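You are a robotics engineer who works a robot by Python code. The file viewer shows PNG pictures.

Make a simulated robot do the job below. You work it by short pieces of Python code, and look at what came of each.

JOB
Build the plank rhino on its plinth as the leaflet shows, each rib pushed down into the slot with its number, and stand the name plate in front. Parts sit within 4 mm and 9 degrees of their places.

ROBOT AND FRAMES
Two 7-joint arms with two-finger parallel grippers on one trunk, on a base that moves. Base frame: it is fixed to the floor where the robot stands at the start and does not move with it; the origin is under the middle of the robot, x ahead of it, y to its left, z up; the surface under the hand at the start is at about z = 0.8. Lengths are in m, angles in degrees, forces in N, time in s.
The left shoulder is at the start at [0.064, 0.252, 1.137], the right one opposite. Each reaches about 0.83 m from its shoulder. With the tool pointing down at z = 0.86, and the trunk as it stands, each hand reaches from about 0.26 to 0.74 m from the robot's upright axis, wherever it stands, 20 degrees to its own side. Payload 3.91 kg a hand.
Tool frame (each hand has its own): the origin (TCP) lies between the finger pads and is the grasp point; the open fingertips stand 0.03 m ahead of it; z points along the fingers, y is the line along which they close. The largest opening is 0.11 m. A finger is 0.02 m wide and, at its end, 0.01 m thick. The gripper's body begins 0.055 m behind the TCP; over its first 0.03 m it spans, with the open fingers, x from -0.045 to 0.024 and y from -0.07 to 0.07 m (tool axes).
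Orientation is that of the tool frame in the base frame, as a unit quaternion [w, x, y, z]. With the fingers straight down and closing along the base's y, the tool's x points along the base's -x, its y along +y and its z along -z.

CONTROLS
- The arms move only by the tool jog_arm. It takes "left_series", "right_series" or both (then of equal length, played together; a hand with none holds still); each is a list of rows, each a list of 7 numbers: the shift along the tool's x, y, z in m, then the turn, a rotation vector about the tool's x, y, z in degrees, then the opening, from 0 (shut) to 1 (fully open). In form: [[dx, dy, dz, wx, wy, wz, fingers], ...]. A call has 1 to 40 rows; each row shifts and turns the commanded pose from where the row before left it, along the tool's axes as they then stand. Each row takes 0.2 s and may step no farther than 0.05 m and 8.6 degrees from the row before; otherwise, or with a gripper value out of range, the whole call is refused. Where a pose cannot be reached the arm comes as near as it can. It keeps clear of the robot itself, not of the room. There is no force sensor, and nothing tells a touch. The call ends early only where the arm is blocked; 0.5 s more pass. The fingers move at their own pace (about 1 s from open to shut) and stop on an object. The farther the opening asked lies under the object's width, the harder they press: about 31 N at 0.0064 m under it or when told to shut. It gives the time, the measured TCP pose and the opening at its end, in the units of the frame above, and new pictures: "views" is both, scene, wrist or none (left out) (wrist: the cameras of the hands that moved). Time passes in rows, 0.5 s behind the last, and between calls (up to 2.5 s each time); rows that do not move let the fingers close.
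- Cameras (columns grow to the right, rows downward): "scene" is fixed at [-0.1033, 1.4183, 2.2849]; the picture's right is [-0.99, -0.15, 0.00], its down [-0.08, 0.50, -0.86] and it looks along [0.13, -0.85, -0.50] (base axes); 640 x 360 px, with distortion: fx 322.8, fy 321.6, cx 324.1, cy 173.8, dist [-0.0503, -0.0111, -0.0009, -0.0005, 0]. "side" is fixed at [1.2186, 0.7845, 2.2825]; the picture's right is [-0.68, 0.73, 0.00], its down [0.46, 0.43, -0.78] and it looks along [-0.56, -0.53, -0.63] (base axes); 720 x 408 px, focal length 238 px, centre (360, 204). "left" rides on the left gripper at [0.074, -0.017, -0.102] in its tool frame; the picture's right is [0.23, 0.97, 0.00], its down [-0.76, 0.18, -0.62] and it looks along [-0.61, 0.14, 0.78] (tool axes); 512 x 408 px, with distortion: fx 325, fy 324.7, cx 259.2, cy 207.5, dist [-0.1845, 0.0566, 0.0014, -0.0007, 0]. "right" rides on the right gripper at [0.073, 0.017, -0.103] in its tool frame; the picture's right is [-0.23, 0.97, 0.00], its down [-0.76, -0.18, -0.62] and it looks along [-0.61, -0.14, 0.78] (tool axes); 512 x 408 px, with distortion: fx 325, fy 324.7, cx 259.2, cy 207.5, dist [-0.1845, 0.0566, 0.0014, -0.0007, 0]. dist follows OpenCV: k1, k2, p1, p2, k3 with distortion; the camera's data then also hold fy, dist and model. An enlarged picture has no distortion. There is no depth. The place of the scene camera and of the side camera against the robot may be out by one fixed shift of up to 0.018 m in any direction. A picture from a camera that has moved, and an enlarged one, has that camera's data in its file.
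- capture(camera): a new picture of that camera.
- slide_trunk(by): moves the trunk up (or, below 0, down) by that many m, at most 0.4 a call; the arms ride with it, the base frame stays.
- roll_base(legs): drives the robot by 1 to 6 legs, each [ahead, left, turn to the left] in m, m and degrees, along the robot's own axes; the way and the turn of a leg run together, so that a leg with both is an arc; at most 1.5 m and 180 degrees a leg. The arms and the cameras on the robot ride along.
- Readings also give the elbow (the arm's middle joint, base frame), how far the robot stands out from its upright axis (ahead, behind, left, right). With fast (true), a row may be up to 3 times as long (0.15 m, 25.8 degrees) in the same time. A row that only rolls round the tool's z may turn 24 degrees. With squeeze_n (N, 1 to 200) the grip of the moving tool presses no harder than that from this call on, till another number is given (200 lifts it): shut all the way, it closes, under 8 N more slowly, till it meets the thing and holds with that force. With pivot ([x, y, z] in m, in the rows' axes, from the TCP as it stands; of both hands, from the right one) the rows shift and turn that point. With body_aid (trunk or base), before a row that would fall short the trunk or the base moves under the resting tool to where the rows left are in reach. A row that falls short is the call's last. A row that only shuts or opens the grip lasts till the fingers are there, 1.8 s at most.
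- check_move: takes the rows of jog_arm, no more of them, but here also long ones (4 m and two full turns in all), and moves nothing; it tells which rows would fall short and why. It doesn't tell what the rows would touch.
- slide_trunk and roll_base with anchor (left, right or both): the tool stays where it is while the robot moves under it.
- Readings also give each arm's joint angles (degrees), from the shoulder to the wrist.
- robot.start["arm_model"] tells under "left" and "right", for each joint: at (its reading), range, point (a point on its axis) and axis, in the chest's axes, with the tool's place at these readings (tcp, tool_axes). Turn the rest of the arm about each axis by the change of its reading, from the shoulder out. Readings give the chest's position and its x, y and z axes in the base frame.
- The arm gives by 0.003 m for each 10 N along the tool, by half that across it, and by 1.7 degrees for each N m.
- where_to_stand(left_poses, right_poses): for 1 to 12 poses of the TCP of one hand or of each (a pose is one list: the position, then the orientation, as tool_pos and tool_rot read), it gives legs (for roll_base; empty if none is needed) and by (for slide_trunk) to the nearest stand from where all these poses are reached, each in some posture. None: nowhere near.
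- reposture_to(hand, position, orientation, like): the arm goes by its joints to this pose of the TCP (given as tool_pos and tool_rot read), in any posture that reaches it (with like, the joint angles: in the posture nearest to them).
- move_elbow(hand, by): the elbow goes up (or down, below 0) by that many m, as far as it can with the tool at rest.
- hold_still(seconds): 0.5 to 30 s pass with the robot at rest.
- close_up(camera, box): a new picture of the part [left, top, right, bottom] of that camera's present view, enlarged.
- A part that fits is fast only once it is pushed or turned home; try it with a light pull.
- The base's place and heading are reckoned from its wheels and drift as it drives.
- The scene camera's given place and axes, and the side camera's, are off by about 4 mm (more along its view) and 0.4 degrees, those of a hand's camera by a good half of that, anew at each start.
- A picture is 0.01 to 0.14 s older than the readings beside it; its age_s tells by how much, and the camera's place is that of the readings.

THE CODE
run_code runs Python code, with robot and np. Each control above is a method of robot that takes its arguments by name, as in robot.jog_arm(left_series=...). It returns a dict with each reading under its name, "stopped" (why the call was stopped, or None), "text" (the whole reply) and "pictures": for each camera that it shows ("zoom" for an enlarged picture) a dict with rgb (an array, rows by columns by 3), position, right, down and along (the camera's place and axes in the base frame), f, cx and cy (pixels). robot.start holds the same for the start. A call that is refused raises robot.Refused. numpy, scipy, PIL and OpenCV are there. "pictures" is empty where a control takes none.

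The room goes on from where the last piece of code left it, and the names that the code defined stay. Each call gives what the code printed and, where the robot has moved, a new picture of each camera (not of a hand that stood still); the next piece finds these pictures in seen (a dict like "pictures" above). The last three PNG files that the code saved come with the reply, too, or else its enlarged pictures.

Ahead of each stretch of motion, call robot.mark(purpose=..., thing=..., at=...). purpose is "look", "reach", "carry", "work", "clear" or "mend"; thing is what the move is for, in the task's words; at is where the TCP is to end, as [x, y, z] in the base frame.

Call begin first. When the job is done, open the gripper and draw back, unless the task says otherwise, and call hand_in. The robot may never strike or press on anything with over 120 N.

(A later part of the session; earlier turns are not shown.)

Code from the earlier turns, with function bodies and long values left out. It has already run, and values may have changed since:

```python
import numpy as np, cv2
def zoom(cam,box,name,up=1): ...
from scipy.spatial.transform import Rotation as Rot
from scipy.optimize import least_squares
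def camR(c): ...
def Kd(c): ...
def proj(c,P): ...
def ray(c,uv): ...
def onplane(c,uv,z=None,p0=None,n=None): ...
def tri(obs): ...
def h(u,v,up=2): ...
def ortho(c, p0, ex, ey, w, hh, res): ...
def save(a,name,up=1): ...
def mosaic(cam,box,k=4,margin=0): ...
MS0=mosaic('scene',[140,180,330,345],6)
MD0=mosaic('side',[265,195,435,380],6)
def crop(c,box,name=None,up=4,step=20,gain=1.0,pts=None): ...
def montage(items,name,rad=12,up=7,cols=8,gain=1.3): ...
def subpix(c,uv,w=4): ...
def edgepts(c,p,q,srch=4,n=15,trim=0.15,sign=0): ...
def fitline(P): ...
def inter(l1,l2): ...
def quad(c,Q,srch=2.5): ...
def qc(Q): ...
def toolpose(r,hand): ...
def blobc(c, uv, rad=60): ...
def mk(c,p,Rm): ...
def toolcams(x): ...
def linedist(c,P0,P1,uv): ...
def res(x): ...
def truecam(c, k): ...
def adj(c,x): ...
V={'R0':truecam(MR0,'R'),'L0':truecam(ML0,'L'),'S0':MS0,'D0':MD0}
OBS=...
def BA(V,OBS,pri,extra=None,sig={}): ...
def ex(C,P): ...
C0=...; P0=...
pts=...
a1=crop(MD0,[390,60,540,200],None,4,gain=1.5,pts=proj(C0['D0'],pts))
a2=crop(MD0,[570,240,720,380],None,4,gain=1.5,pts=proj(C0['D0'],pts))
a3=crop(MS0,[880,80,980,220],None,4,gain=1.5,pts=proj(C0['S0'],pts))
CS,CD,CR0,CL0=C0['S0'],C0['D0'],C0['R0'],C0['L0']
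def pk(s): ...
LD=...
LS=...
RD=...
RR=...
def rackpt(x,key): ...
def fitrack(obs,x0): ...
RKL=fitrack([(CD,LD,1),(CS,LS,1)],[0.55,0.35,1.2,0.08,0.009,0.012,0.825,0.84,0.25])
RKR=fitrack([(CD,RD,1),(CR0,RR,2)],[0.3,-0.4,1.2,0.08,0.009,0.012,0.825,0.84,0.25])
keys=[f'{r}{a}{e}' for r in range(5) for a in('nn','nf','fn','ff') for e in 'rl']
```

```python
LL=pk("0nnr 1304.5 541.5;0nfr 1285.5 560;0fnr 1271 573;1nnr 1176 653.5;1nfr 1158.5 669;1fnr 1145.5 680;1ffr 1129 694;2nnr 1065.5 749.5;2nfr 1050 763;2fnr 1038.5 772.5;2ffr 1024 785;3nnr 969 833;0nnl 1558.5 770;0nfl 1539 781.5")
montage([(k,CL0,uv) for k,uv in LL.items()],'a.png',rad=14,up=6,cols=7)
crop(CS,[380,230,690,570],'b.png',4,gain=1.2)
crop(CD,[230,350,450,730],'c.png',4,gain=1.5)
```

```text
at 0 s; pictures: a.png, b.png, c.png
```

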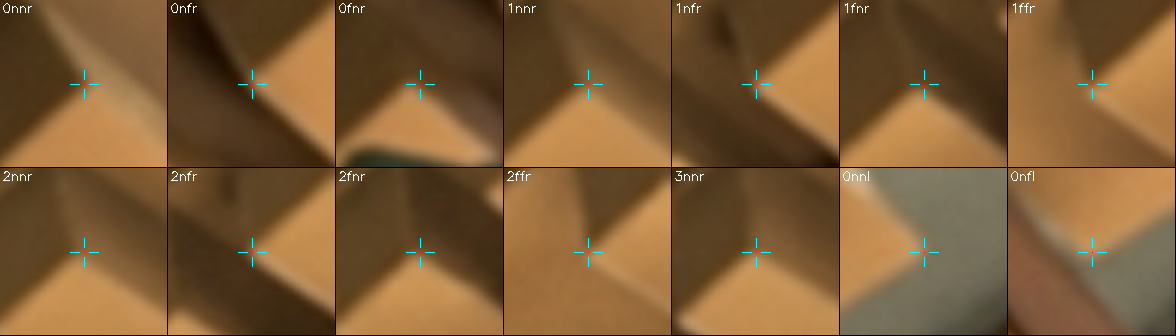

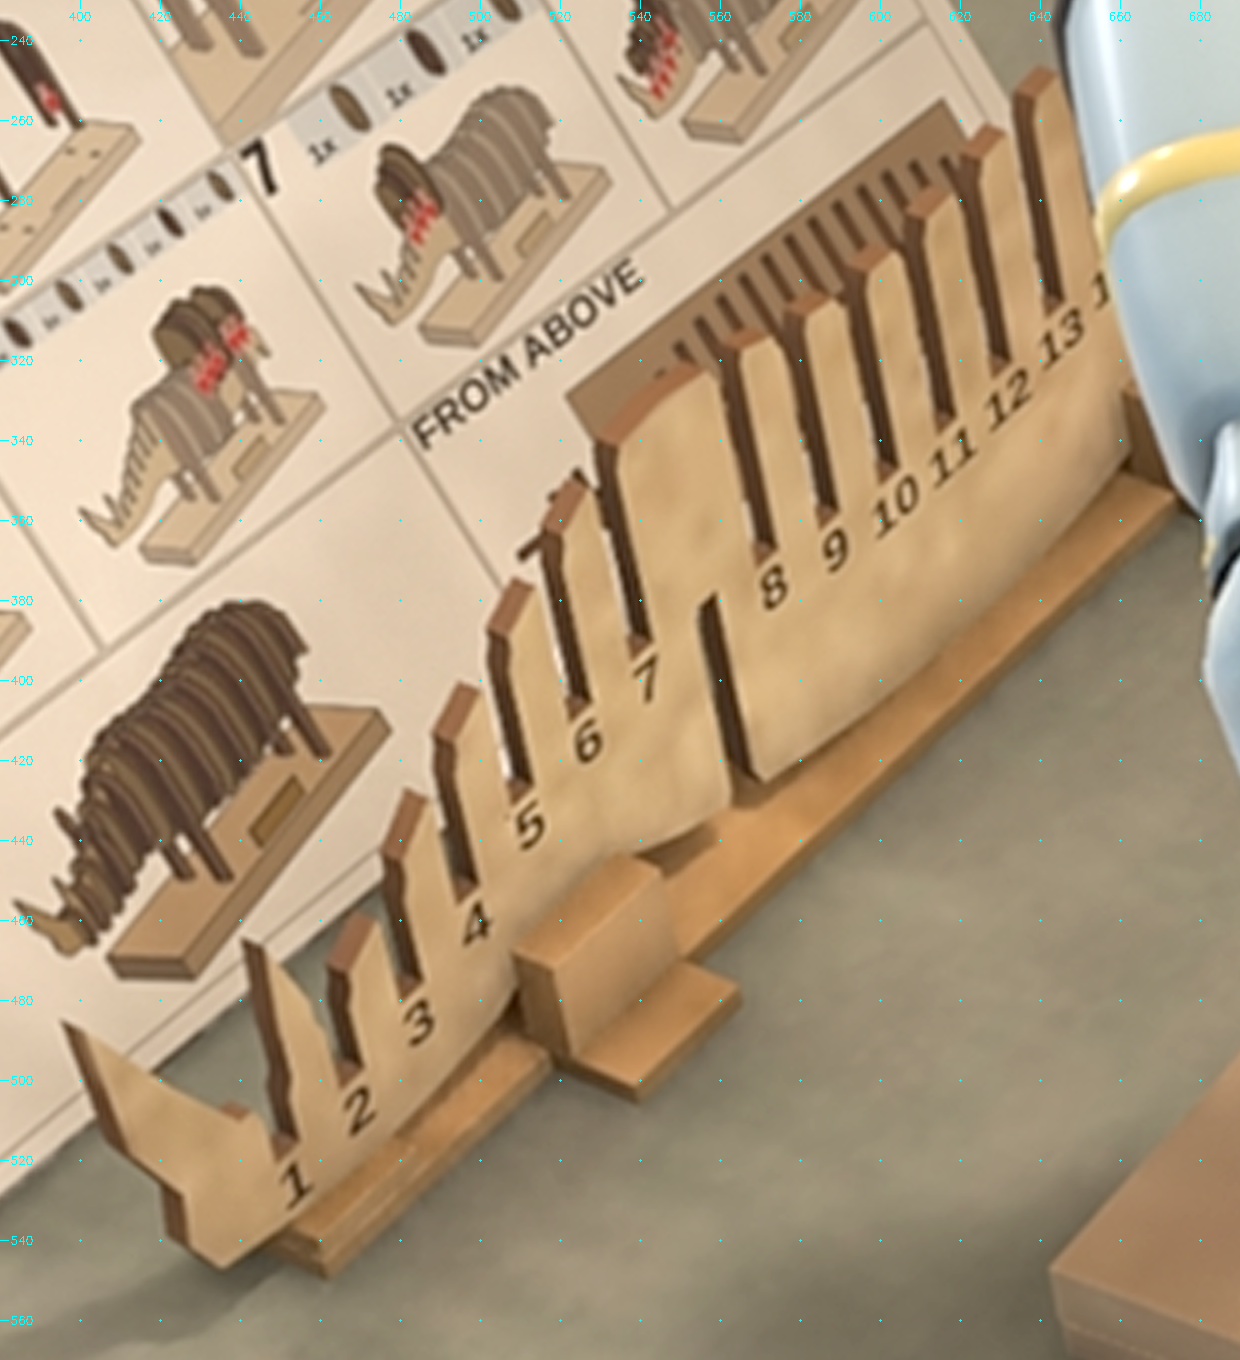

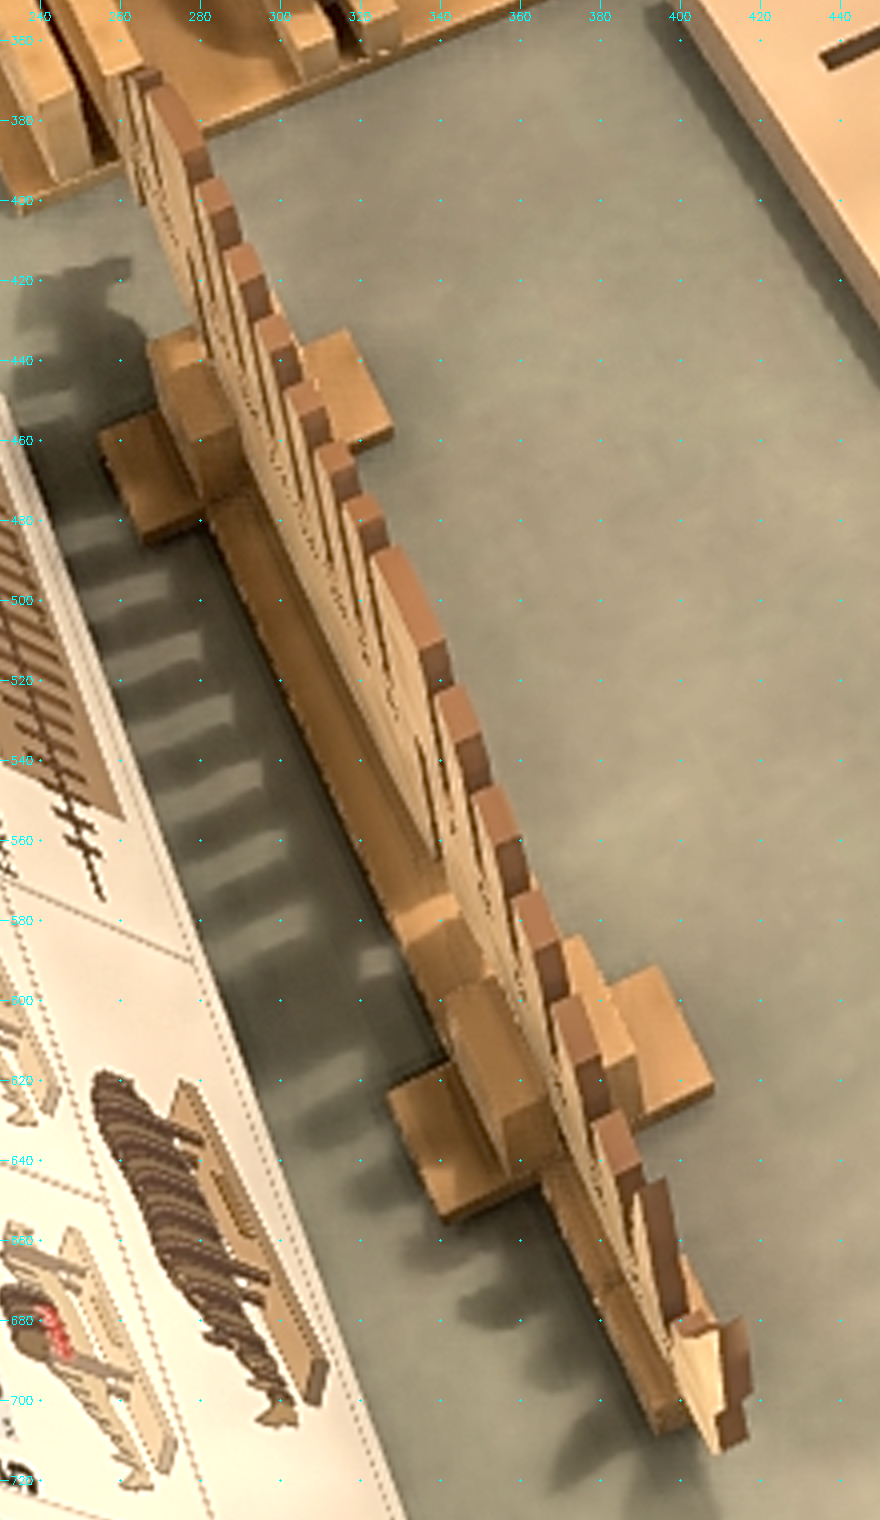

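```python
OBS.update({'sLl':{'S0':(539,502.5),'D0':(408.5,620),'L0':(674.5,708)},'sLr':{'S0':(565,477),'D0':(394.5,591),'L0':(611,677)},
'sRl':{'D0':(328.5,457),'L0':(214,498),'R0':(1159,780)},'sRr':{'D0':(316.5,432),'L0':(121,459),'R0':(1086,776)}})
montage([(k+' '+v,V[v],uv) for k in('sLl','sLr','sRl','sRr') for v,uv in OBS[k].items()],'a.png',rad=14,up=6,cols=6)
RS=pk("0nnl 981.5 355.5;0nfl 971.5 352;0fnl 964 350;1nnl 918.5 333.5;1nfl 909 330.5;1fnl 902 328;1ffl 892.5 325;2nnl 857 312.5;2nfl 848 309.5;2fnl 841 307;2ffl 832.5 304")
def rackobs(side):
    return [('D0',LD,1),('S0',LS,1),('L0',LL,0.7)] if side=='L' else [('D0',RD,1),('R0',RR,1),('S0',RS,1.5)]
def BA2():
    pri={'R0':(0.001,0.12),'L0':(0.001,0.12),'S0':(0.012,0.4),'D0':(0.012,0.4)}
    vn=list(pri); pn=list(OBS); n=6*len(vn)
    Pi=np.array([tri([(C0[v],uv) for v,uv in OBS[p].items()])[0] for p in pn])
    sig={k:0.3 for k in('hn','hf','fn','ff')}; sig.update({k:1.5 for k in('sLl','sLr','sRl','sRr')})
    def un(x):
        C={v:adj(V[v],x[6*i:6*i+6]) for i,v in enumerate(vn)}
        return C,dict(zip(pn,x[n+12:].reshape(-1,3))),{'L':np.r_[x[n:n+3],x[n+6:n+12]],'R':np.r_[x[n+3:n+6],x[n+6:n+12]]}
    def f(x):
        C,P,RK=un(x); r=[]
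        for p in pn:
            for v,uv in OBS[p].items(): r+=list((proj(C[v],P[p])-uv)/sig.get(p,0.6))
        for s in 'LR':
            for v,o,sg in rackobs(s): r+=list((proj(C[v],[rackpt(RK[s],k) for k in o])-np.array(list(o.values()))).ravel()/sg)
        for i,v in enumerate(vn): r+=list(x[6*i:6*i+3]/pri[v][0])+list(x[6*i+3:6*i+6]/np.radians(pri[v][1]))
        r+=list(ex(C,P)); return np.array(r)
    s=least_squares(f,np.r_[np.zeros(n),RKL[:3],RKR[:3],RKR[3:],Pi.ravel()],x_scale=0.001,loss='soft_l1',f_scale=2)
    C,P,RK=un(s.x)
    for i,v in enumerate(vn): print(v,(s.x[6*i:6*i+3]*1e3).round(2),np.degrees(s.x[6*i+3:6*i+6]).round(3))
    for p in pn: print(p,P[p],{v:round(float(np.linalg.norm(proj(C[v],P[p])-uv)),1) for v,uv in OBS[p].items()})
    for sd in 'LR':
        print(RK[sd],np.degrees(RK[sd][2]))
        for v,o,sg in rackobs(sd):
            e=proj(C[v],[rackpt(RK[sd],k) for k in o])-np.array(list(o.values())); print(v,e.mean(0),e.std(0))
    return C,P,RK
C0,P0,RK=BA2()
CS,CD,CR0,CL0=C0['S0'],C0['D0'],C0['R0'],C0['L0']
def rackframe(s,row):
    ox,oy,th,pitch=RK[s][:4]
    A=np.array([np.cos(th),np.sin(th),0]); B=np.array([np.sin(th),-np.cos(th),0])
    return np.array([ox,oy,0])+B*row*pitch,A,B
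Z=np.array([0,0,1.])
def face(c,O,A,a0,a1,z0,z1,res=0.0005,step=0.02,gain=1.4):
    # picture of the upright plane through O along A; a grows to the left as seen from the robot
    im=ortho(c,O+A*a1+Z*z1,-A,-Z,a1-a0,z1-z0,res)
    im=np.clip(255*np.clip(im/255.*gain,0,1)**0.8,0,255).astype(np.uint8).copy()
    for a in np.arange(np.ceil(a0/step)*step,a1,step):
        x=int(round((a1-a)/res)); cv2.putText(im,'%d'%round(a*1000),(x-10,12),0,0.36,(0,255,255),1)
        for z in np.arange(np.ceil(z0/step)*step,z1,step):
            y=int(round((z1-z)/res)); cv2.circle(im,(x,y),1,(0,255,255),-1)
    for z in np.arange(np.ceil(z0/step)*step,z1,step): cv2.putText(im,'%d'%round(z*1000),(0,int((z1-z)/res)+4),0,0.36,(0,255,255),1)
    return im
for s,nm in(('L','b.png'),('R','c.png')):
    ims=[]
    for row in range(5):
        O,A,B=rackframe(s,row); ims.append(face(CS,O-B*0.004,A,-0.02,0.25,0.80,1.04))
    O,A,B=rackframe(s,4); ims.append(face(CD,O+B*0.004,A,-0.02,0.25,0.80,1.04))
    save(np.vstack([np.hstack(ims[:3]),np.hstack(ims[3:])]),nm)
```

```text
R0 [-0.32 -0.19  0.01] [ 0.199 -0.026 -0.041]
L0 [0.21 0.18 0.09] [-0.045  0.019  0.071]
S0 [  9.08   1.15 -11.27] [-0.197 -0.202  0.156]
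D0 [ 6.97  0.19 -5.5 ] [0.156 0.015 0.086]
plA [ 0.3728 -0.1582  0.8325] {'R0': 0.2, 'D0': 0.3, 'S0': 0.7}
plB [ 0.508  -0.1953  0.8326] {'R0': 0.3, 'D0': 0.5, 'S0': 0.3}
plC [0.6074 0.1618 0.8325] {'L0': 0.4, 'D0': 0.4, 'S0': 0.7}
plD [0.472  0.1995 0.8325] {'L0': 0.1, 'D0': 0.1, 'S0': 0.5}
lfTR [ 0.8893 -0.2812  1.064 ] {'S0': 0.1, 'D0': 0.1}
lfTL [1.0383 0.1121 1.0628] {'S0': 0.4, 'D0': 0.3}
lfBL [0.8971 0.1654 0.8037] {'S0': 0.2, 'D0': 0.2}
lfBase [1.0773 0.0969 0.7999] {'S0': 0.3, 'D0': 0.3}
rkNL [0.6524 0.5969 0.8063] {'S0': 0.9, 'D0': 1.3}
flw [0.6109 0.6566 0.8198] {'D0': 0.9, 'L0': 0.3}
hn [ 0.4248 -0.0984  0.8325] {'R0': 0.1, 'D0': 0.3, 'S0': 0.0}
hf [ 0.4942 -0.1178  0.8326] {'R0': 0.3, 'L0': 0.3, 'D0': 0.1, 'S0': 0.2}
fn [0.4742 0.0793 0.8325] {'R0': 0.1, 'L0': 0.1, 'D0': 0.1}
ff [0.5438 0.0599 0.8326] {'R0': 0.2, 'L0': 0.2, 'D0': 0.2}
sLl [0.7488 0.0975 0.8062] {'S0': 1.5, 'D0': 0.3, 'L0': 0.7}
sLr [0.7359 0.0614 0.8062] {'S0': 0.6, 'D0': 1.3, 'L0': 0.7}
sRl [ 0.6746 -0.1311  0.8023] {'D0': 1.2, 'L0': 0.6, 'R0': 0.5}
sRr [ 0.6625 -0.1689  0.8033] {'D0': 1.6, 'L0': 1.1, 'R0': 1.2}
[0.5814 0.3778 1.1278 0.0823 0.0092 0.0121 0.8239 0.847  0.2295] 64.61695182463944
D0 [ 0.1271 -0.0238] [0.5442 0.6842]
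S0 [ 0.0579 -0.0267] [0.5958 0.6882]
L0 [-0.0246  0.0764] [0.628  0.4115]
[ 0.2917 -0.3896  1.2614  0.0823  0.0092  0.0121  0.8239  0.847   0.2295] 72.27419655108048
D0 [0.0742 0.0493] [0.3327 0.368 ]
R0 [-0.0822  0.2243] [0.6679 1.3542]
S0 [0.0112 0.3529] [0.3216 0.268 ]
at 0 s; pictures: a.png, b.png, c.png
```

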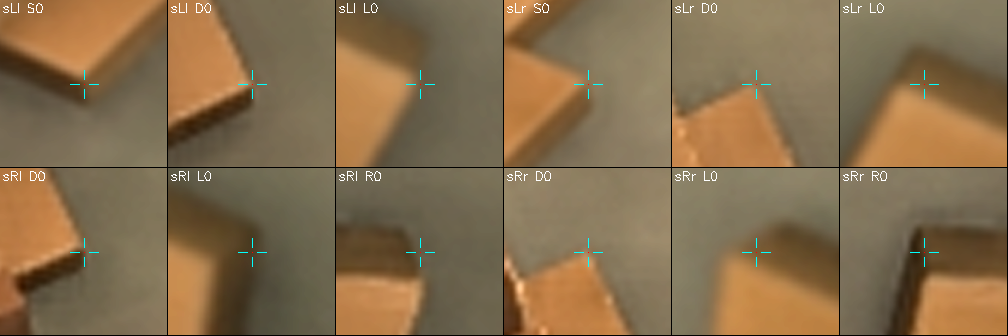

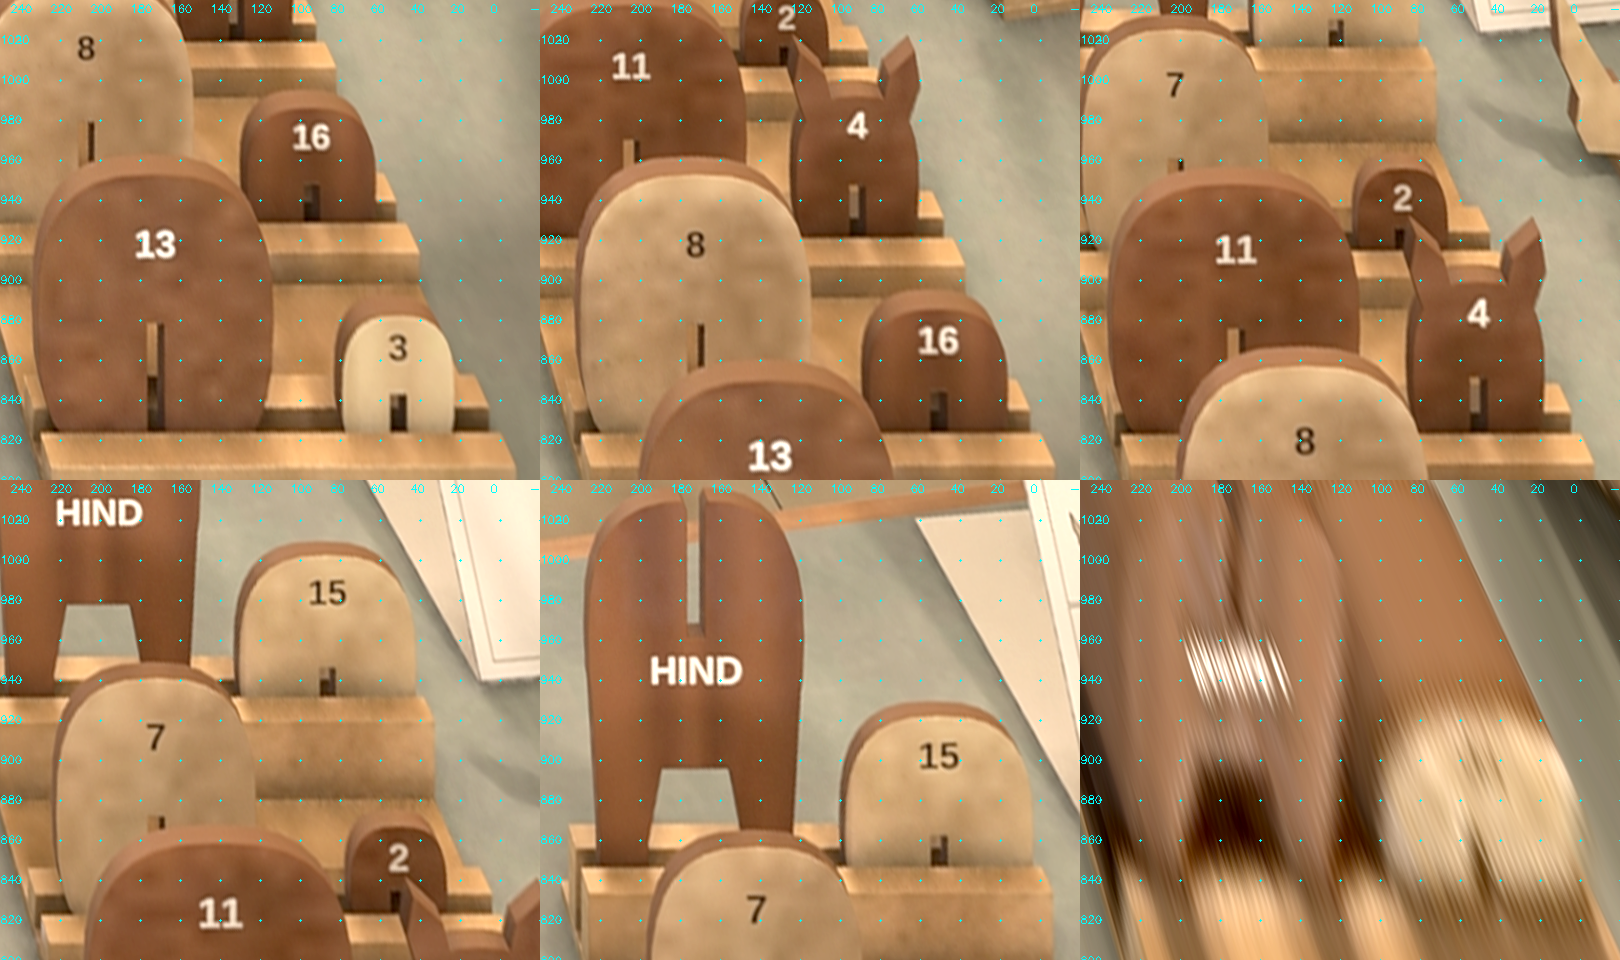

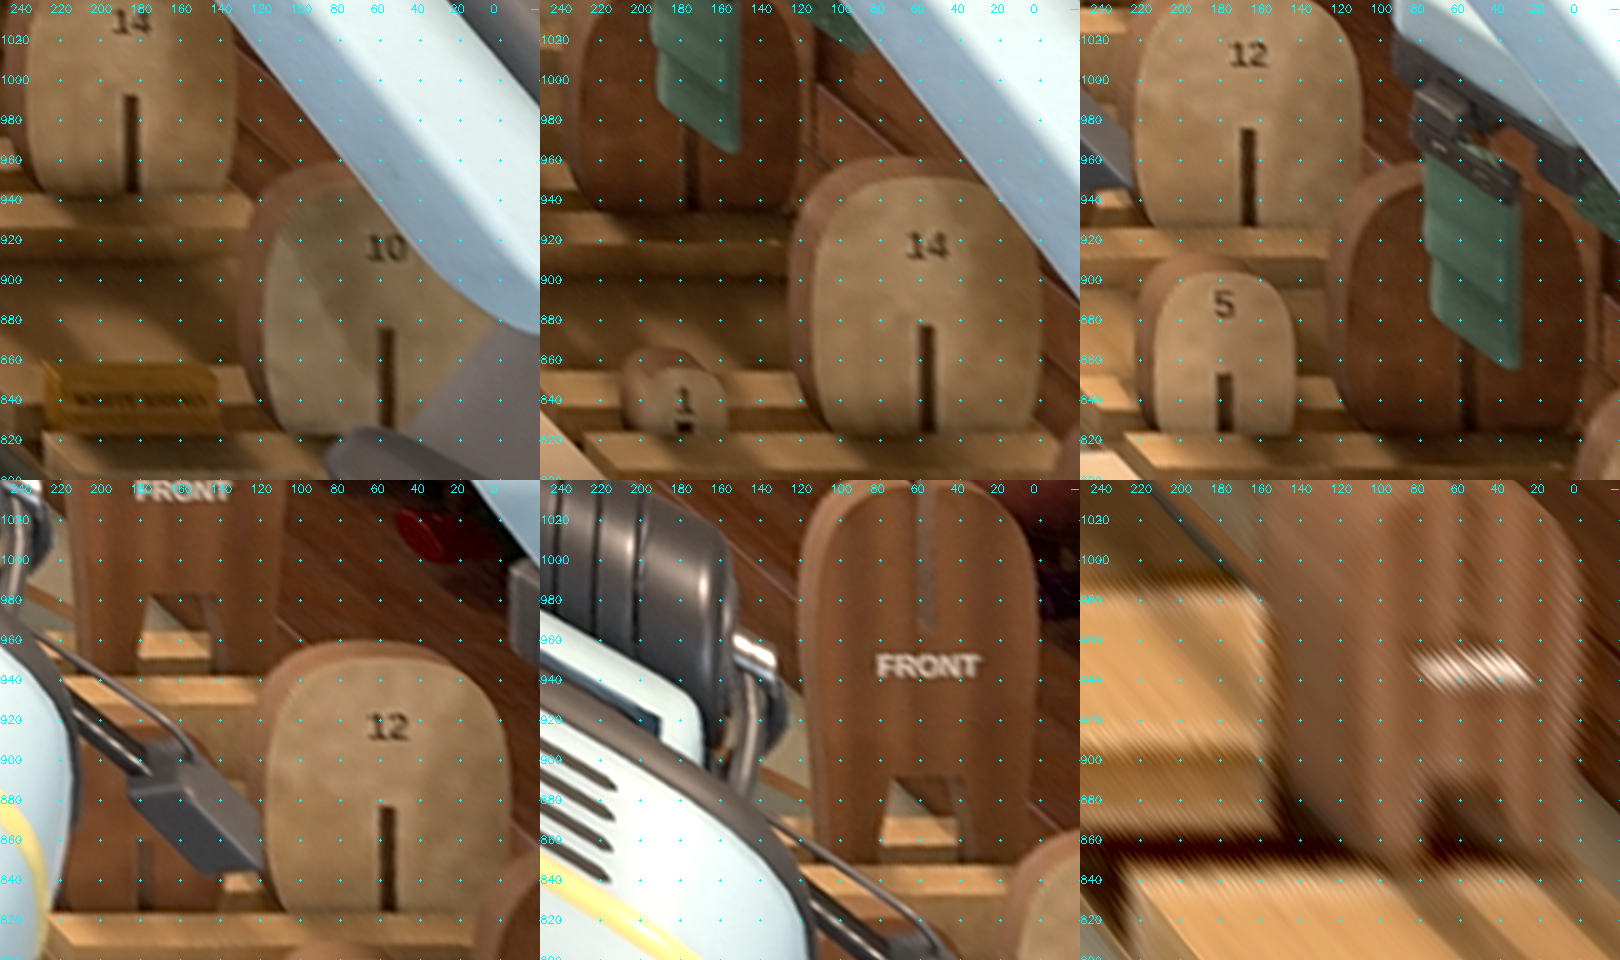

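```python
prs=[((435,547),(417,710.5)),((533.5,341),(341.5,509)),((555,323),(330,486.5)),((520,362),(350.5,532)),((526,351),(346.5,521)),((506.5,390),(360,558)),((513,377),(355,546)),((493,415.5),(370,584)),((500,402.5),(365,572)),((480.5,444),(380,611)),((487,429.5),(375,598)),((466.5,473),(389.5,638.5)),((473,461),(385.5,627)),((625,270),(295,419.5)),((637.5,254.5),(288,401))]
PP=[]
for a,b in prs:
    P,e=tri([(CS,a),(CD,b)]); PP.append(P); print(P,(e*1e3).round(1))
PP=np.array(PP)
co=np.linalg.lstsq(np.c_[np.ones(len(PP)),PP[:,1],PP[:,2]-0.85],PP[:,0],rcond=None)[0]; print(co,90-np.degrees(np.arctan(co[1])))
co=np.polyfit(PP[:,1],PP[:,0],1); print(co,90-np.degrees(np.arctan(co[0])),(np.polyval(co,PP[:,1])-PP[:,0])*1e3)
th=np.pi/2-np.arctan(co[0]); SA=np.array([np.cos(th),np.sin(th),0]); SB=np.array([SA[1],-SA[0],0]); SO=np.array([co[1],0,0])
save(face(CS,SO,SA,-0.25,0.24,0.79,0.99,res=0.0003),'a.png')
save(face(CL0,SO,SA,-0.25,0.24,0.79,0.99,res=0.0003),'b.png')
E=onplane(CD,[(520,283),(660,480),(800,686),(1018,1003)],z=0.8); print(E,np.degrees(np.arctan2(*(E[-1]-E[0])[[1,0]])))
im=ortho(CD,[1.2,0.8,0.8],[0,-1,0],[-1,0,0],1.4,1.3,0.0015); save(im,'c.png')
```

```text
[0.8141 0.1851 0.8223] [0.3 0.3]
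[0.7622 0.022  0.9534] [0.4 0.4]
[ 0.7527 -0.0087  0.9524] [0.4 0.4]
[0.7692 0.0433 0.9425] [0.1 0.1]
[0.766  0.0338 0.9492] [0.2 0.2]
[0.7764 0.0649 0.9245] [0.7 0.7]
[0.7733 0.0541 0.9322] [0.4 0.4]
[0.7834 0.0869 0.9093] [0.4 0.4]
[0.7801 0.0759 0.9164] [0. 0.]
[0.7901 0.1081 0.8902] [0.6 0.6]
[0.7868 0.0974 0.8995] [0.1 0.1]
[0.7977 0.1297 0.8714] [1.1 1.1]
[0.7943 0.1202 0.8785] [0.8 0.8]
[ 0.7204 -0.1116  0.9425] [0.2 0.2]
[ 0.713  -0.132   0.9492] [0.5 0.5]
[ 0.7556  0.3196 -0.0009] 72.27555306427091
[0.3199 0.7556] 72.25935240496698 [ 0.6287  0.4375  0.0994  0.1974  0.4311 -0.0604 -0.4246 -0.031  -0.2997  0.0853 -0.0848 -0.6165 -0.2177 -0.4834  0.3386]
[[ 0.3155 -0.1618  0.8   ]
 [ 0.4212  0.1795  0.8   ]
 [ 0.5117  0.4518  0.8   ]
 [ 0.6151  0.7691  0.8   ]] 72.15733807428292
at 0 s; pictures: a.png, b.png, c.png
```

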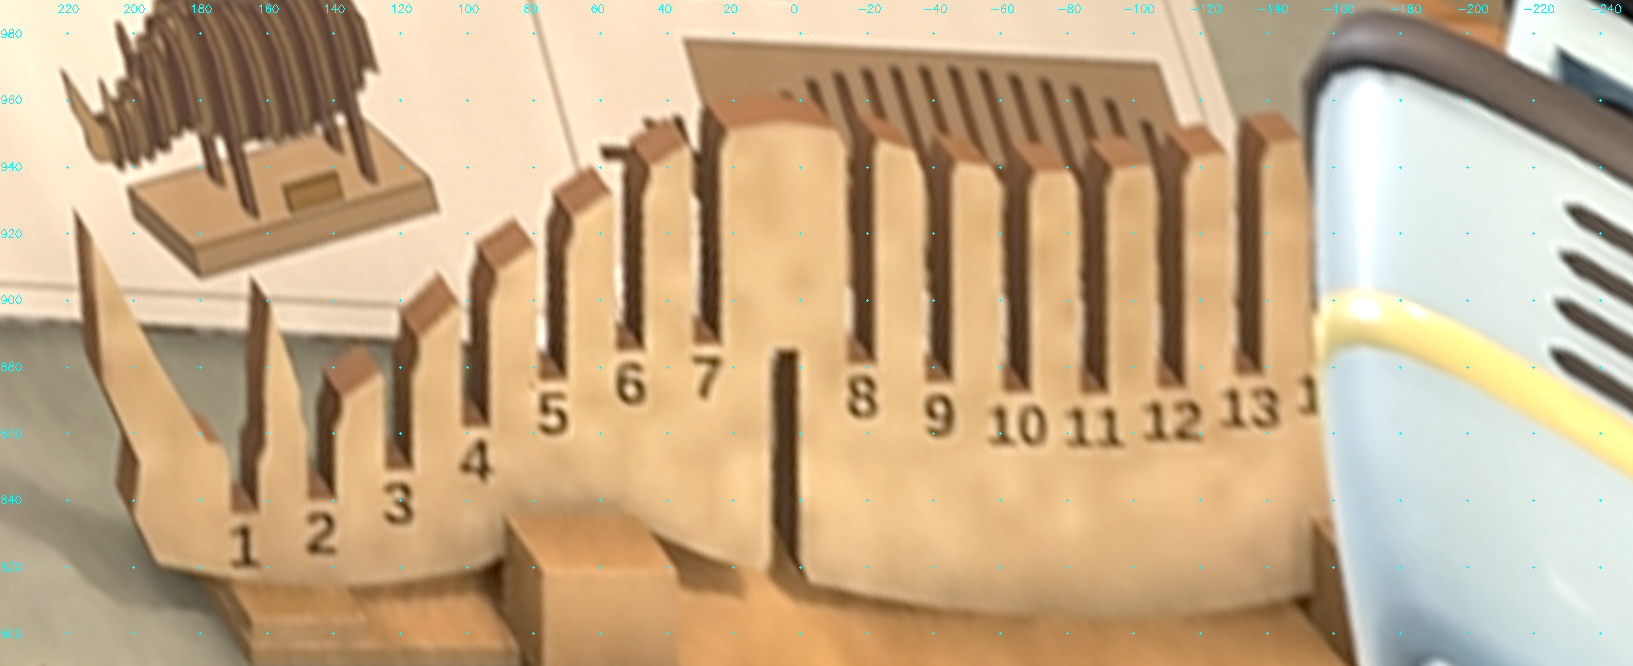

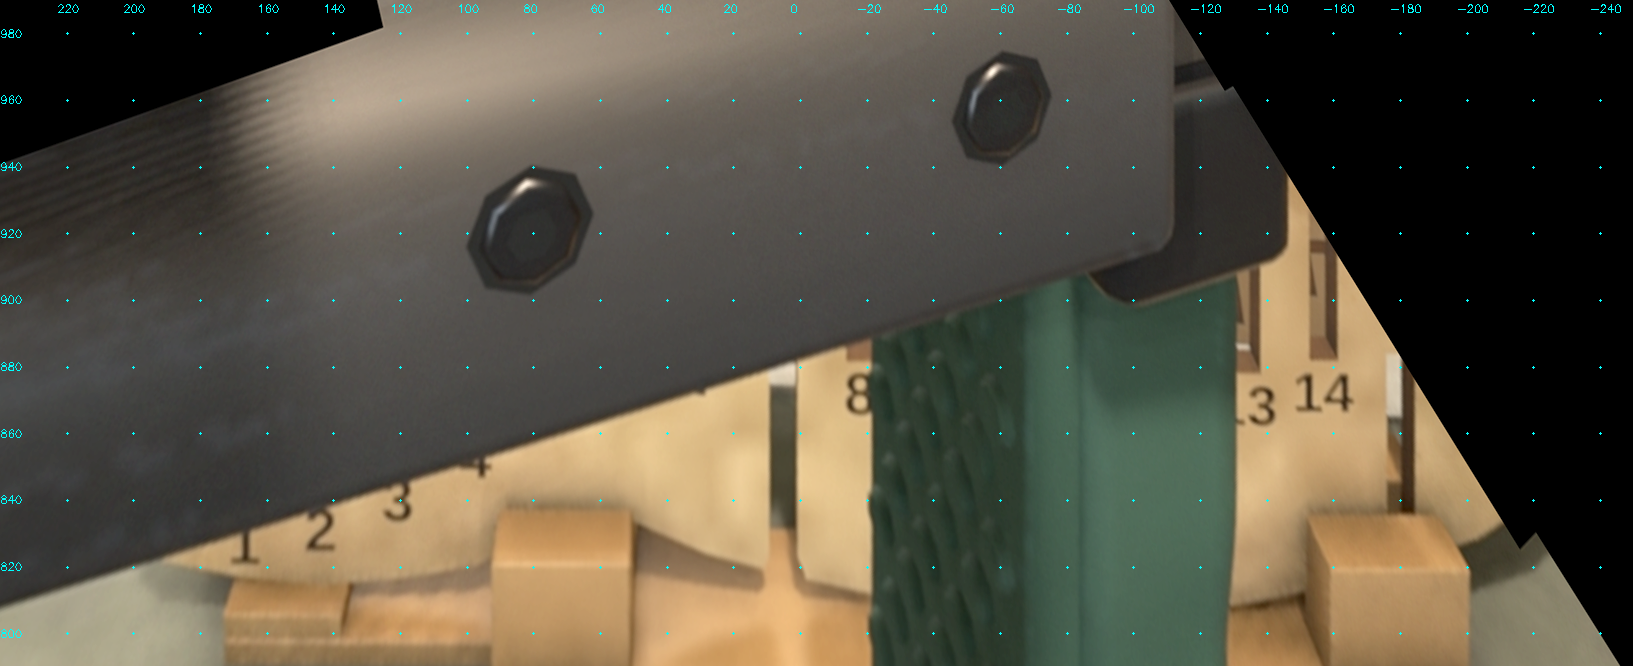

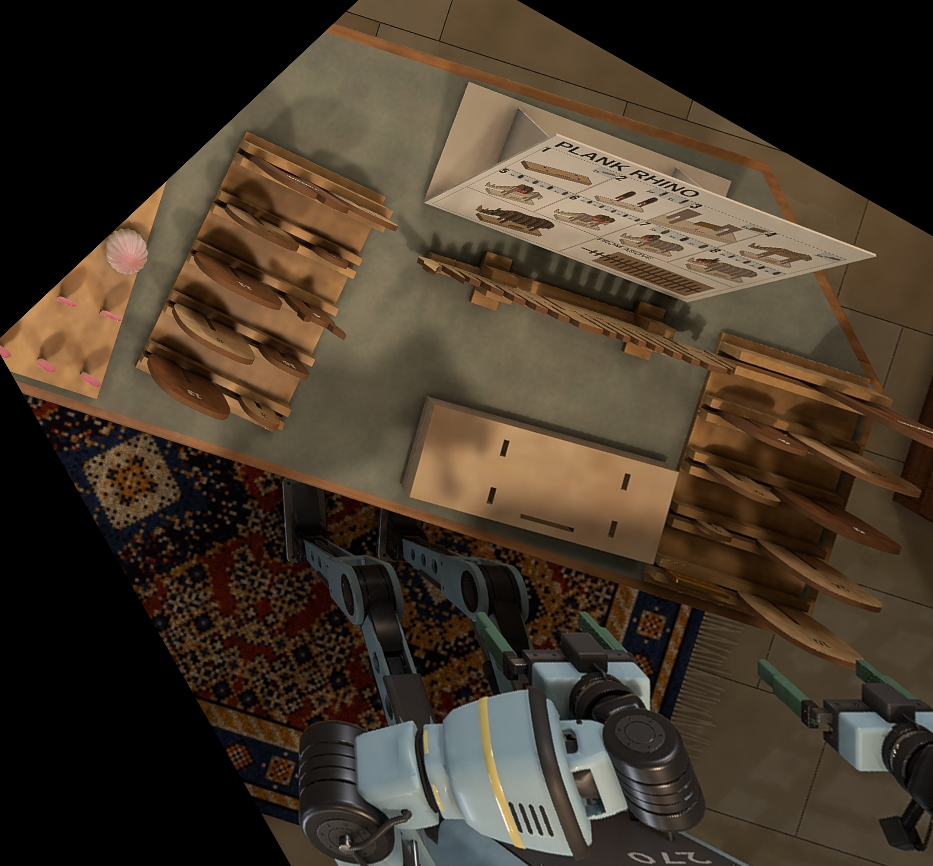

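```python
TLf,TRf,BLf=P0['lfTL'],P0['lfTR'],P0['lfBL']
ex_=(TRf-TLf); wl=np.linalg.norm(ex_); ex_/=wl; ey_=BLf-TLf; hl=np.linalg.norm(ey_); ey_/=hl
print(wl,hl)
ims=[ortho(c,TLf+ey_*0.035,ex_,ey_,wl,0.19,0.00025) for c in(CS,CD)]
save(np.clip(ims[0]*1.25,0,255).astype(np.uint8),'a.png'); save(np.clip(ims[1]*1.5,0,255).astype(np.uint8),'b.png')
```

```text
0.42059433761721904 0.2998451393404029
at 0 s; pictures: a.png, b.png
```

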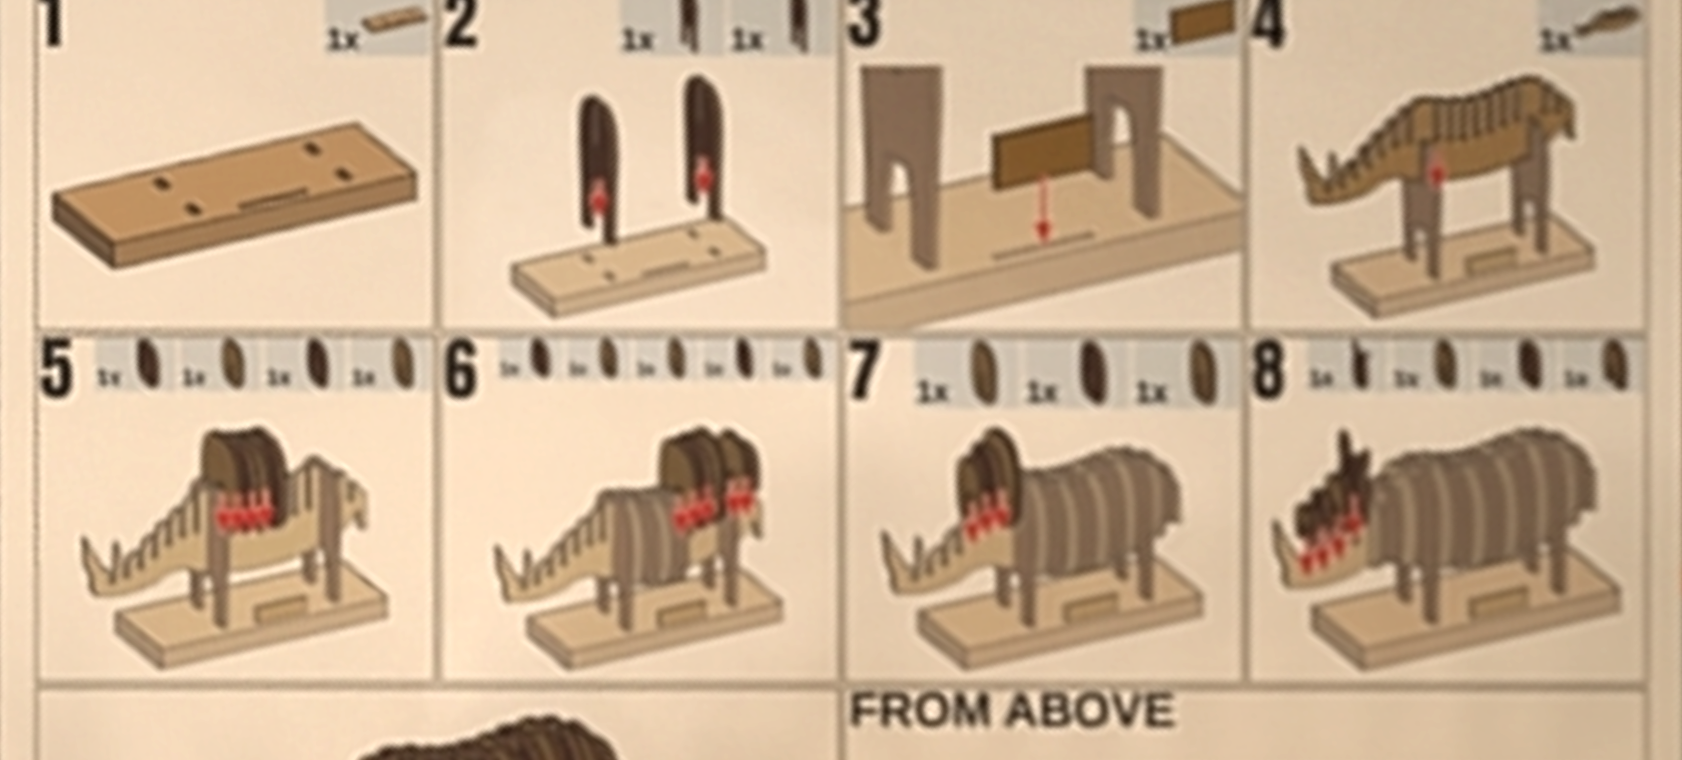

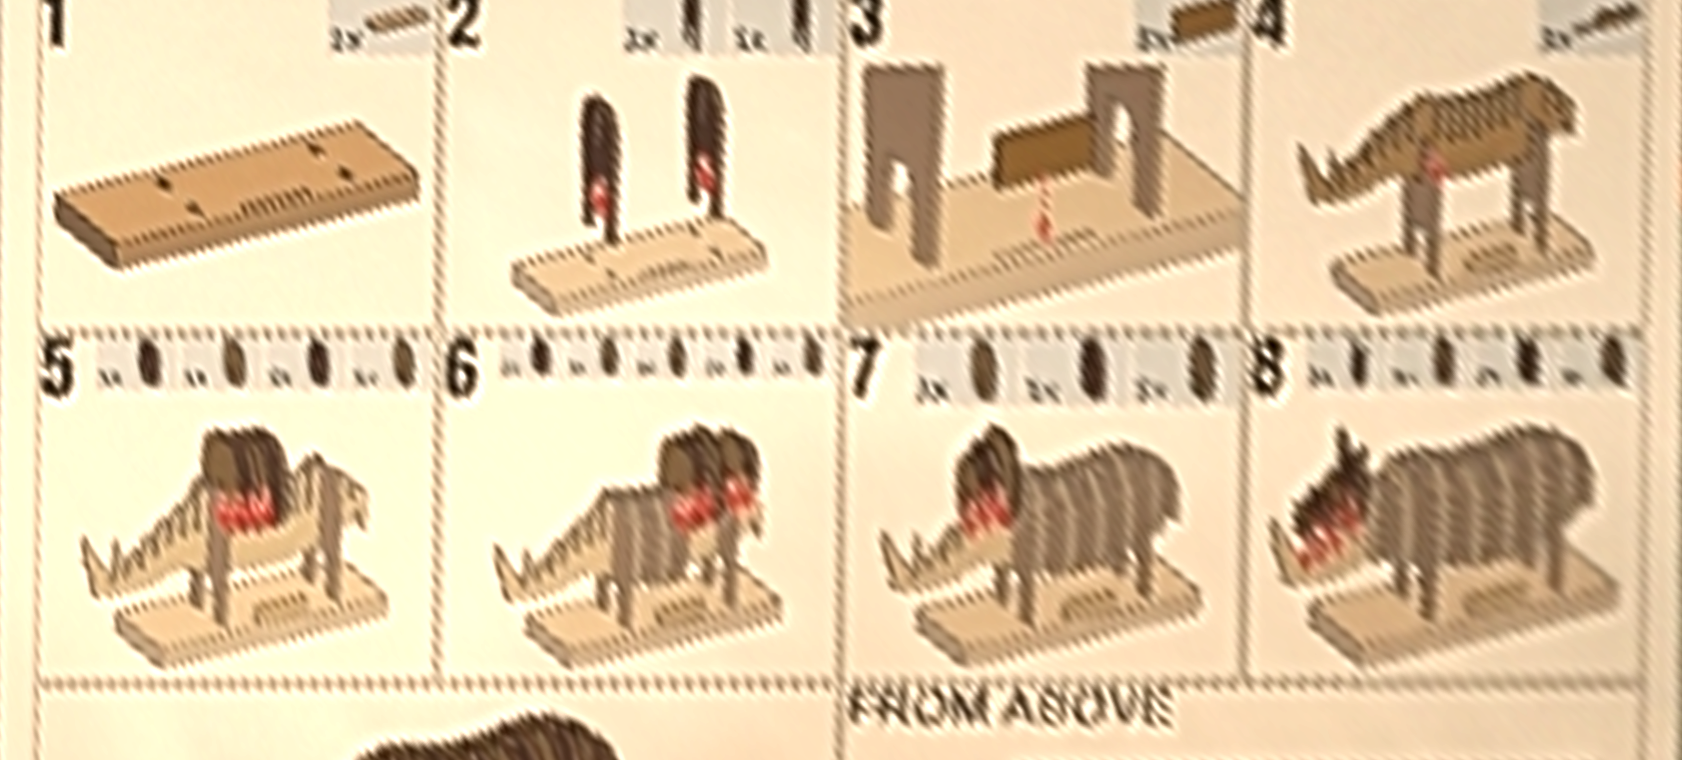

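```python
AM=robot.start['arm_model']
def fk(hand,q,full=False):
    m=AM[hand]; R=np.eye(3); t=np.zeros(3); pts=[];axs=[]
    for i in range(7):
        p=np.array(m['point'][i]); a=np.array(m['axis'][i]); a=a/np.linalg.norm(a)
        pts.append(R@p+t); axs.append(R@a)
        Ri=Rot.from_rotvec(a*np.radians(q[i]-m['at'][i])).as_matrix()
        t=t+R@(p-Ri@p); R=R@Ri
    T=R@np.array(m['tcp'])+t; Rt=R@np.array(m['tool_axes']).T
    return (T,Rt,np.array(pts),np.array(axs)) if full else (T,Rt)
def chest(r): return np.array(r['chest position']),np.array(r['chest axes']).T
cp,cR=chest(robot.start)
for hd in('left','right'):
    T,Rt,pts,_=fk(hd,AM[hd]['at'],True); print(cp+cR@T,(cR@Rt).round(2).tolist()); print(cp+pts@cR.T)
def yawR(deg):  # fingers down; 0 = tool x along -x, y along +y
    return Rot.from_euler('z',deg,degrees=True).as_matrix()@np.diag([-1.,1,-1])
def quat(R):
    q=Rot.from_matrix(R).as_quat(); return [float(q[3]),float(q[0]),float(q[1]),float(q[2])]
def pose(p,R): return [float(v) for v in p]+quat(R)
Hc=(P0['hn']+P0['hf'])/2; Fc=(P0['fn']+P0['ff'])/2
U=(Fc-Hc); U[2]=0; LEN=np.linalg.norm(U); U/=LEN; W=np.array([U[1],-U[0],0]); PYAW=np.degrees(np.arctan2(U[1],U[0]))-90
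print(Hc,Fc,LEN,PYAW)
PARTS={ # rack,row,a,top z
'HIND':('L',4,172.5,1.031),'15':('L',4,50.5,.922),'7':('L',3,172.5,.941),'2':('L',3,50.5,.869),'11':('L',2,172.5,.946),'4':('L',2,50.5,.900),'8':('L',1,172.5,.953),'16':('L',1,50.5,.887),'13':('L',0,172.5,.953),'3':('L',0,50.5,.882),
'FRONT':('R',4,56,1.037),'12':('R',3,56,.951),'6':('R',3,178,.921),'9':('R',2,56,.950),'5':('R',2,178,.904),'14':('R',1,56,.951),'1':('R',1,178,.857),'10':('R',0,56,.948),'NP':('R',0,181,.85)}
def partpos(k):
    s,row,a,zt=PARTS[k]; O,A,B=rackframe(s,row); return O+A*a/1000+Z*zt
for k in PARTS: print(k,partpos(k))
LY=np.degrees(RK['L'][2])-90; RY=np.degrees(RK['R'][2])-90
for sl in(90,-90):
  for sr in(90,-90):
    lp=[pose(partpos(k)+Z*dz,yawR(LY+sl)) for k,dz in(('HIND',0.01),('HIND',0.07),('15',0.01),('2',0.01),('13',0.01),('3',0.01))]+[pose(Hc+Z*0.25,yawR(PYAW)),pose(Hc-U*0.046+Z*0.33,yawR(PYAW)),pose(Fc-U*0.023+Z*0.38,yawR(PYAW)),pose(Fc+U*0.14+Z*0.14,yawR(PYAW))]
    rp=[pose(partpos(k)+Z*dz,yawR(RY+sr)) for k,dz in(('FRONT',0.01),('FRONT',0.07),('12',0.01),('10',0.01),('NP',0.01),('1',0.01))]+[pose(Fc+Z*0.25,yawR(PYAW)),pose(Hc+U*0.023+Z*0.38,yawR(PYAW)),pose(Fc-U*0.046+Z*0.38,yawR(PYAW)),pose(Fc+U*0.162+Z*0.14,yawR(PYAW))]
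    r=robot.where_to_stand(left_poses=lp,right_poses=rp); print(sl,sr,r['text'])
```

```text
[0.4696 0.1676 1.1386] [[-1.0, -0.0, 0.0], [-0.0, 1.0, -0.0], [0.0, -0.0, -1.0]]
[[0.0633 0.1828 1.1361]
 [0.0633 0.2528 1.1361]
 [0.1435 0.31   1.152 ]
 [0.3449 0.4201 1.202 ]
 [0.4026 0.3481 1.2472]
 [0.4696 0.1677 1.3286]
 [0.4696 0.1677 1.2737]]
[ 0.3827 -0.1989  1.0942] [[-1.0, 0.0, -0.0], [0.0, 1.0, 0.0], [0.0, 0.0, -1.0]]
[[ 0.0633 -0.1812  1.1361]
 [ 0.0633 -0.2512  1.1361]
 [ 0.1081 -0.3217  1.1907]
 [ 0.2361 -0.4679  1.3227]
 [ 0.2994 -0.387   1.3213]
 [ 0.3828 -0.1991  1.2843]
 [ 0.3827 -0.199   1.2292]]
[ 0.4595 -0.1081  0.8325] [0.509  0.0696 0.8325] 0.1844740988946674 -15.56217542471073
HIND [0.9527 0.3926 1.031 ]
15 [0.9004 0.2823 0.922 ]
7 [0.8783 0.4278 0.941 ]
2 [0.826  0.3176 0.869 ]
11 [0.804  0.4631 0.946 ]
4 [0.7517 0.3529 0.9   ]
8 [0.7297 0.4984 0.953 ]
16 [0.6774 0.3881 0.887 ]
13 [0.6554 0.5336 0.953 ]
3 [0.6031 0.4234 0.882 ]
FRONT [ 0.6222 -0.4364  1.037 ]
12 [ 0.5438 -0.4114  0.951 ]
6 [ 0.581  -0.2952  0.921 ]
9 [ 0.4655 -0.3864  0.95  ]
5 [ 0.5026 -0.2702  0.904 ]
14 [ 0.3871 -0.3613  0.951 ]
1 [ 0.4243 -0.2451  0.857 ]
10 [ 0.3088 -0.3363  0.948 ]
NP [ 0.3468 -0.2172  0.85  ]
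90 90 legs: None
by: None
90 -90 legs: None
by: None
-90 90 legs: None
by: None
-90 -90 legs: None
by: None
at 0 s; pictures: scene, side
```

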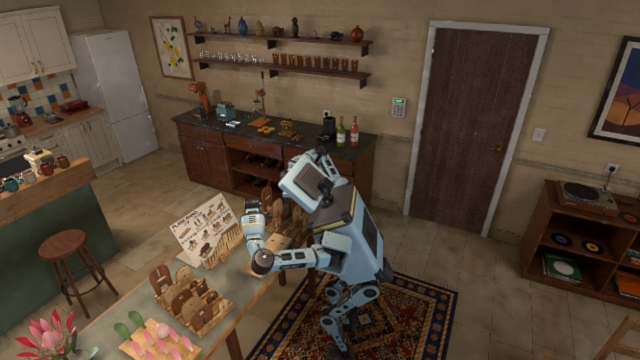

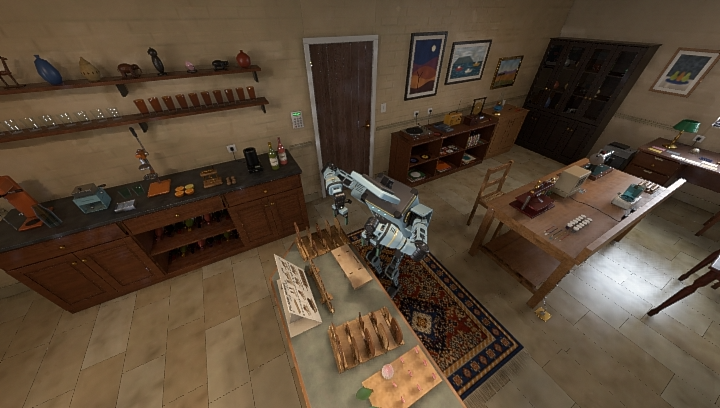

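```python
def ik(hand,p,R,q0,cpose,iters=60,center=0.02):
    cp,cR=cpose; pt=cR.T@(p-cp); Rt=cR.T@R
    rg=np.array(AM[hand]['range'],float); q=np.clip(np.array(q0,float),rg[:,0],rg[:,1]); mid=rg.mean(1); hw=(rg[:,1]-rg[:,0])/2
    for it in range(iters):
        T,Rc,pts,axs=fk(hand,q,True)
        e=np.r_[pt-T,0.2*Rot.from_matrix(Rt@Rc.T).as_rotvec()]
        J=np.vstack([np.cross(axs,T-pts).T,0.2*axs.T])
        n=np.linalg.norm(e)
        if n>0.08: e*=0.08/n
        act=np.ones(7)
        for k in range(3):
            Ja=J*act; Ji=Ja.T@np.linalg.inv(Ja@Ja.T+1e-4*np.eye(6))
            g=-center*((q-mid)/hw)**5*act*(it<iters-8)*10
            dq=np.degrees(Ji@e+(np.eye(7)-Ji@Ja)@g)
            bad=((q+dq<rg[:,0])|(q+dq>rg[:,1]))&(act>0)
            if not bad.any(): break
            act[bad]=0
        q=np.clip(q+dq,rg[:,0],rg[:,1])
        if center==0 and n<2e-4: break
    T,Rc=fk(hand,q); err=np.linalg.norm(pt-T)+0.2*np.linalg.norm(Rot.from_matrix(Rt@Rc.T).as_rotvec())
    return q,err
TX=np.array([np.cos(np.radians(-17.8)),np.sin(np.radians(-17.8)),0]); TY=np.array([-TX[1],TX[0],0])
def standchest(X,Y,hd,cpose=(cp,cR)):
    Rz=Rot.from_euler('z',hd,degrees=True).as_matrix(); return TX*X+TY*Y+Rz@cpose[0],Rz@cpose[1]
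for k in PARTS: p=partpos(k); print(k,round(p@TX,3),round(p@TY,3),end=' | ')
print('\nH',Hc@TX,Hc@TY,'F',Fc@TX,Fc@TY,'spine',SO@TX,SO@TY)
# geometric reach: wrist centre to shoulder
for hd in('left','right'):
    q=list(AM[hd]['at']); q[3]=2; T,Rt,pts,_=fk(hd,q,True); print(np.linalg.norm(pts[5]-pts[1]))
    for e in(10,20,30,40): q[3]=e; T,Rt,pts,_=fk(hd,q,True); print(e,np.linalg.norm(pts[5]-pts[1]))
for lp in ([pose(partpos('HIND')+Z*.01,yawR(LY+90)),pose(partpos('HIND')+Z*.07,yawR(LY+90))],[pose(partpos('HIND')+Z*.01,yawR(LY-90)),pose(partpos('HIND')+Z*.07,yawR(LY-90))],[pose(partpos('15')+Z*.01,yawR(LY+90))],[pose(partpos('15')+Z*.01,yawR(LY-90))]):
    print(robot.where_to_stand(left_poses=lp)['text'].replace('\n',' '))
for s in(90,-90):
    print(robot.where_to_stand(right_poses=[pose(partpos('FRONT')+Z*dz,yawR(RY+s)) for dz in(.01,.07)])['text'].replace('\n',' '))
for z in(0.25,0.38):
    print(z,robot.where_to_stand(right_poses=[pose(Fc+Z*z,yawR(PYAW))])['text'].replace('\n',' '),robot.where_to_stand(left_poses=[pose(Hc+Z*z,yawR(PYAW))])['text'].replace('\n',' '))
```

```text
HIND 0.787 0.665 | 15 0.771 0.544 | 7 0.706 0.676 | 2 0.689 0.555 | 11 0.624 0.687 | 4 0.608 0.566 | 8 0.542 0.698 | 16 0.526 0.577 | 13 0.461 0.708 | 3 0.445 0.587 | FRONT 0.726 -0.225 | 12 0.644 -0.225 | 6 0.643 -0.103 | 9 0.561 -0.226 | 5 0.561 -0.104 | 14 0.479 -0.226 | 1 0.479 -0.104 | 10 0.397 -0.226 | NP 0.397 -0.101 | 
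H 0.47055291410260003 0.0375348472887678 F 0.4633496658847994 0.22186825819984565 spine 0.7194008804516007 0.23097435413375386
0.640966289063878
10 0.6428076888901434
20 0.6407128318518682
30 0.6337495512628507
40 0.6219711028002602
0.6408934876323464
10 0.6427434434877276
20 0.6406597606556754
30 0.6337081072539068
40 0.6219416516878334
legs: [[0.375, 0.15, 0.0], [0.0, 0.0, -15.0]] by: 0.0
legs: [[0.375, 0.15, 0.0], [0.0, 0.0, -15.0]] by: 0.0
legs: [[0.3, 0.0, 0.0], [0.0, 0.0, -15.0]] by: 0.0
legs: [[0.3, 0.0, 0.0], [0.0, 0.0, -15.0]] by: 0.0
legs: [[0.15, 0.0, 0.0]] by: 0.0
legs: [[0.15, 0.0, 0.0]] by: 0.0
0.25 legs: [[0.075, 0.0, 0.0]] by: 0.0 legs: [[0.0, -0.075, 0.0]] by: 0.0
0.38 legs: [[0.075, 0.075, 0.0]] by: 0.0 legs: [[0.075, -0.075, 0.0]] by: 0.0
at 0 s; pictures: scene, side
```

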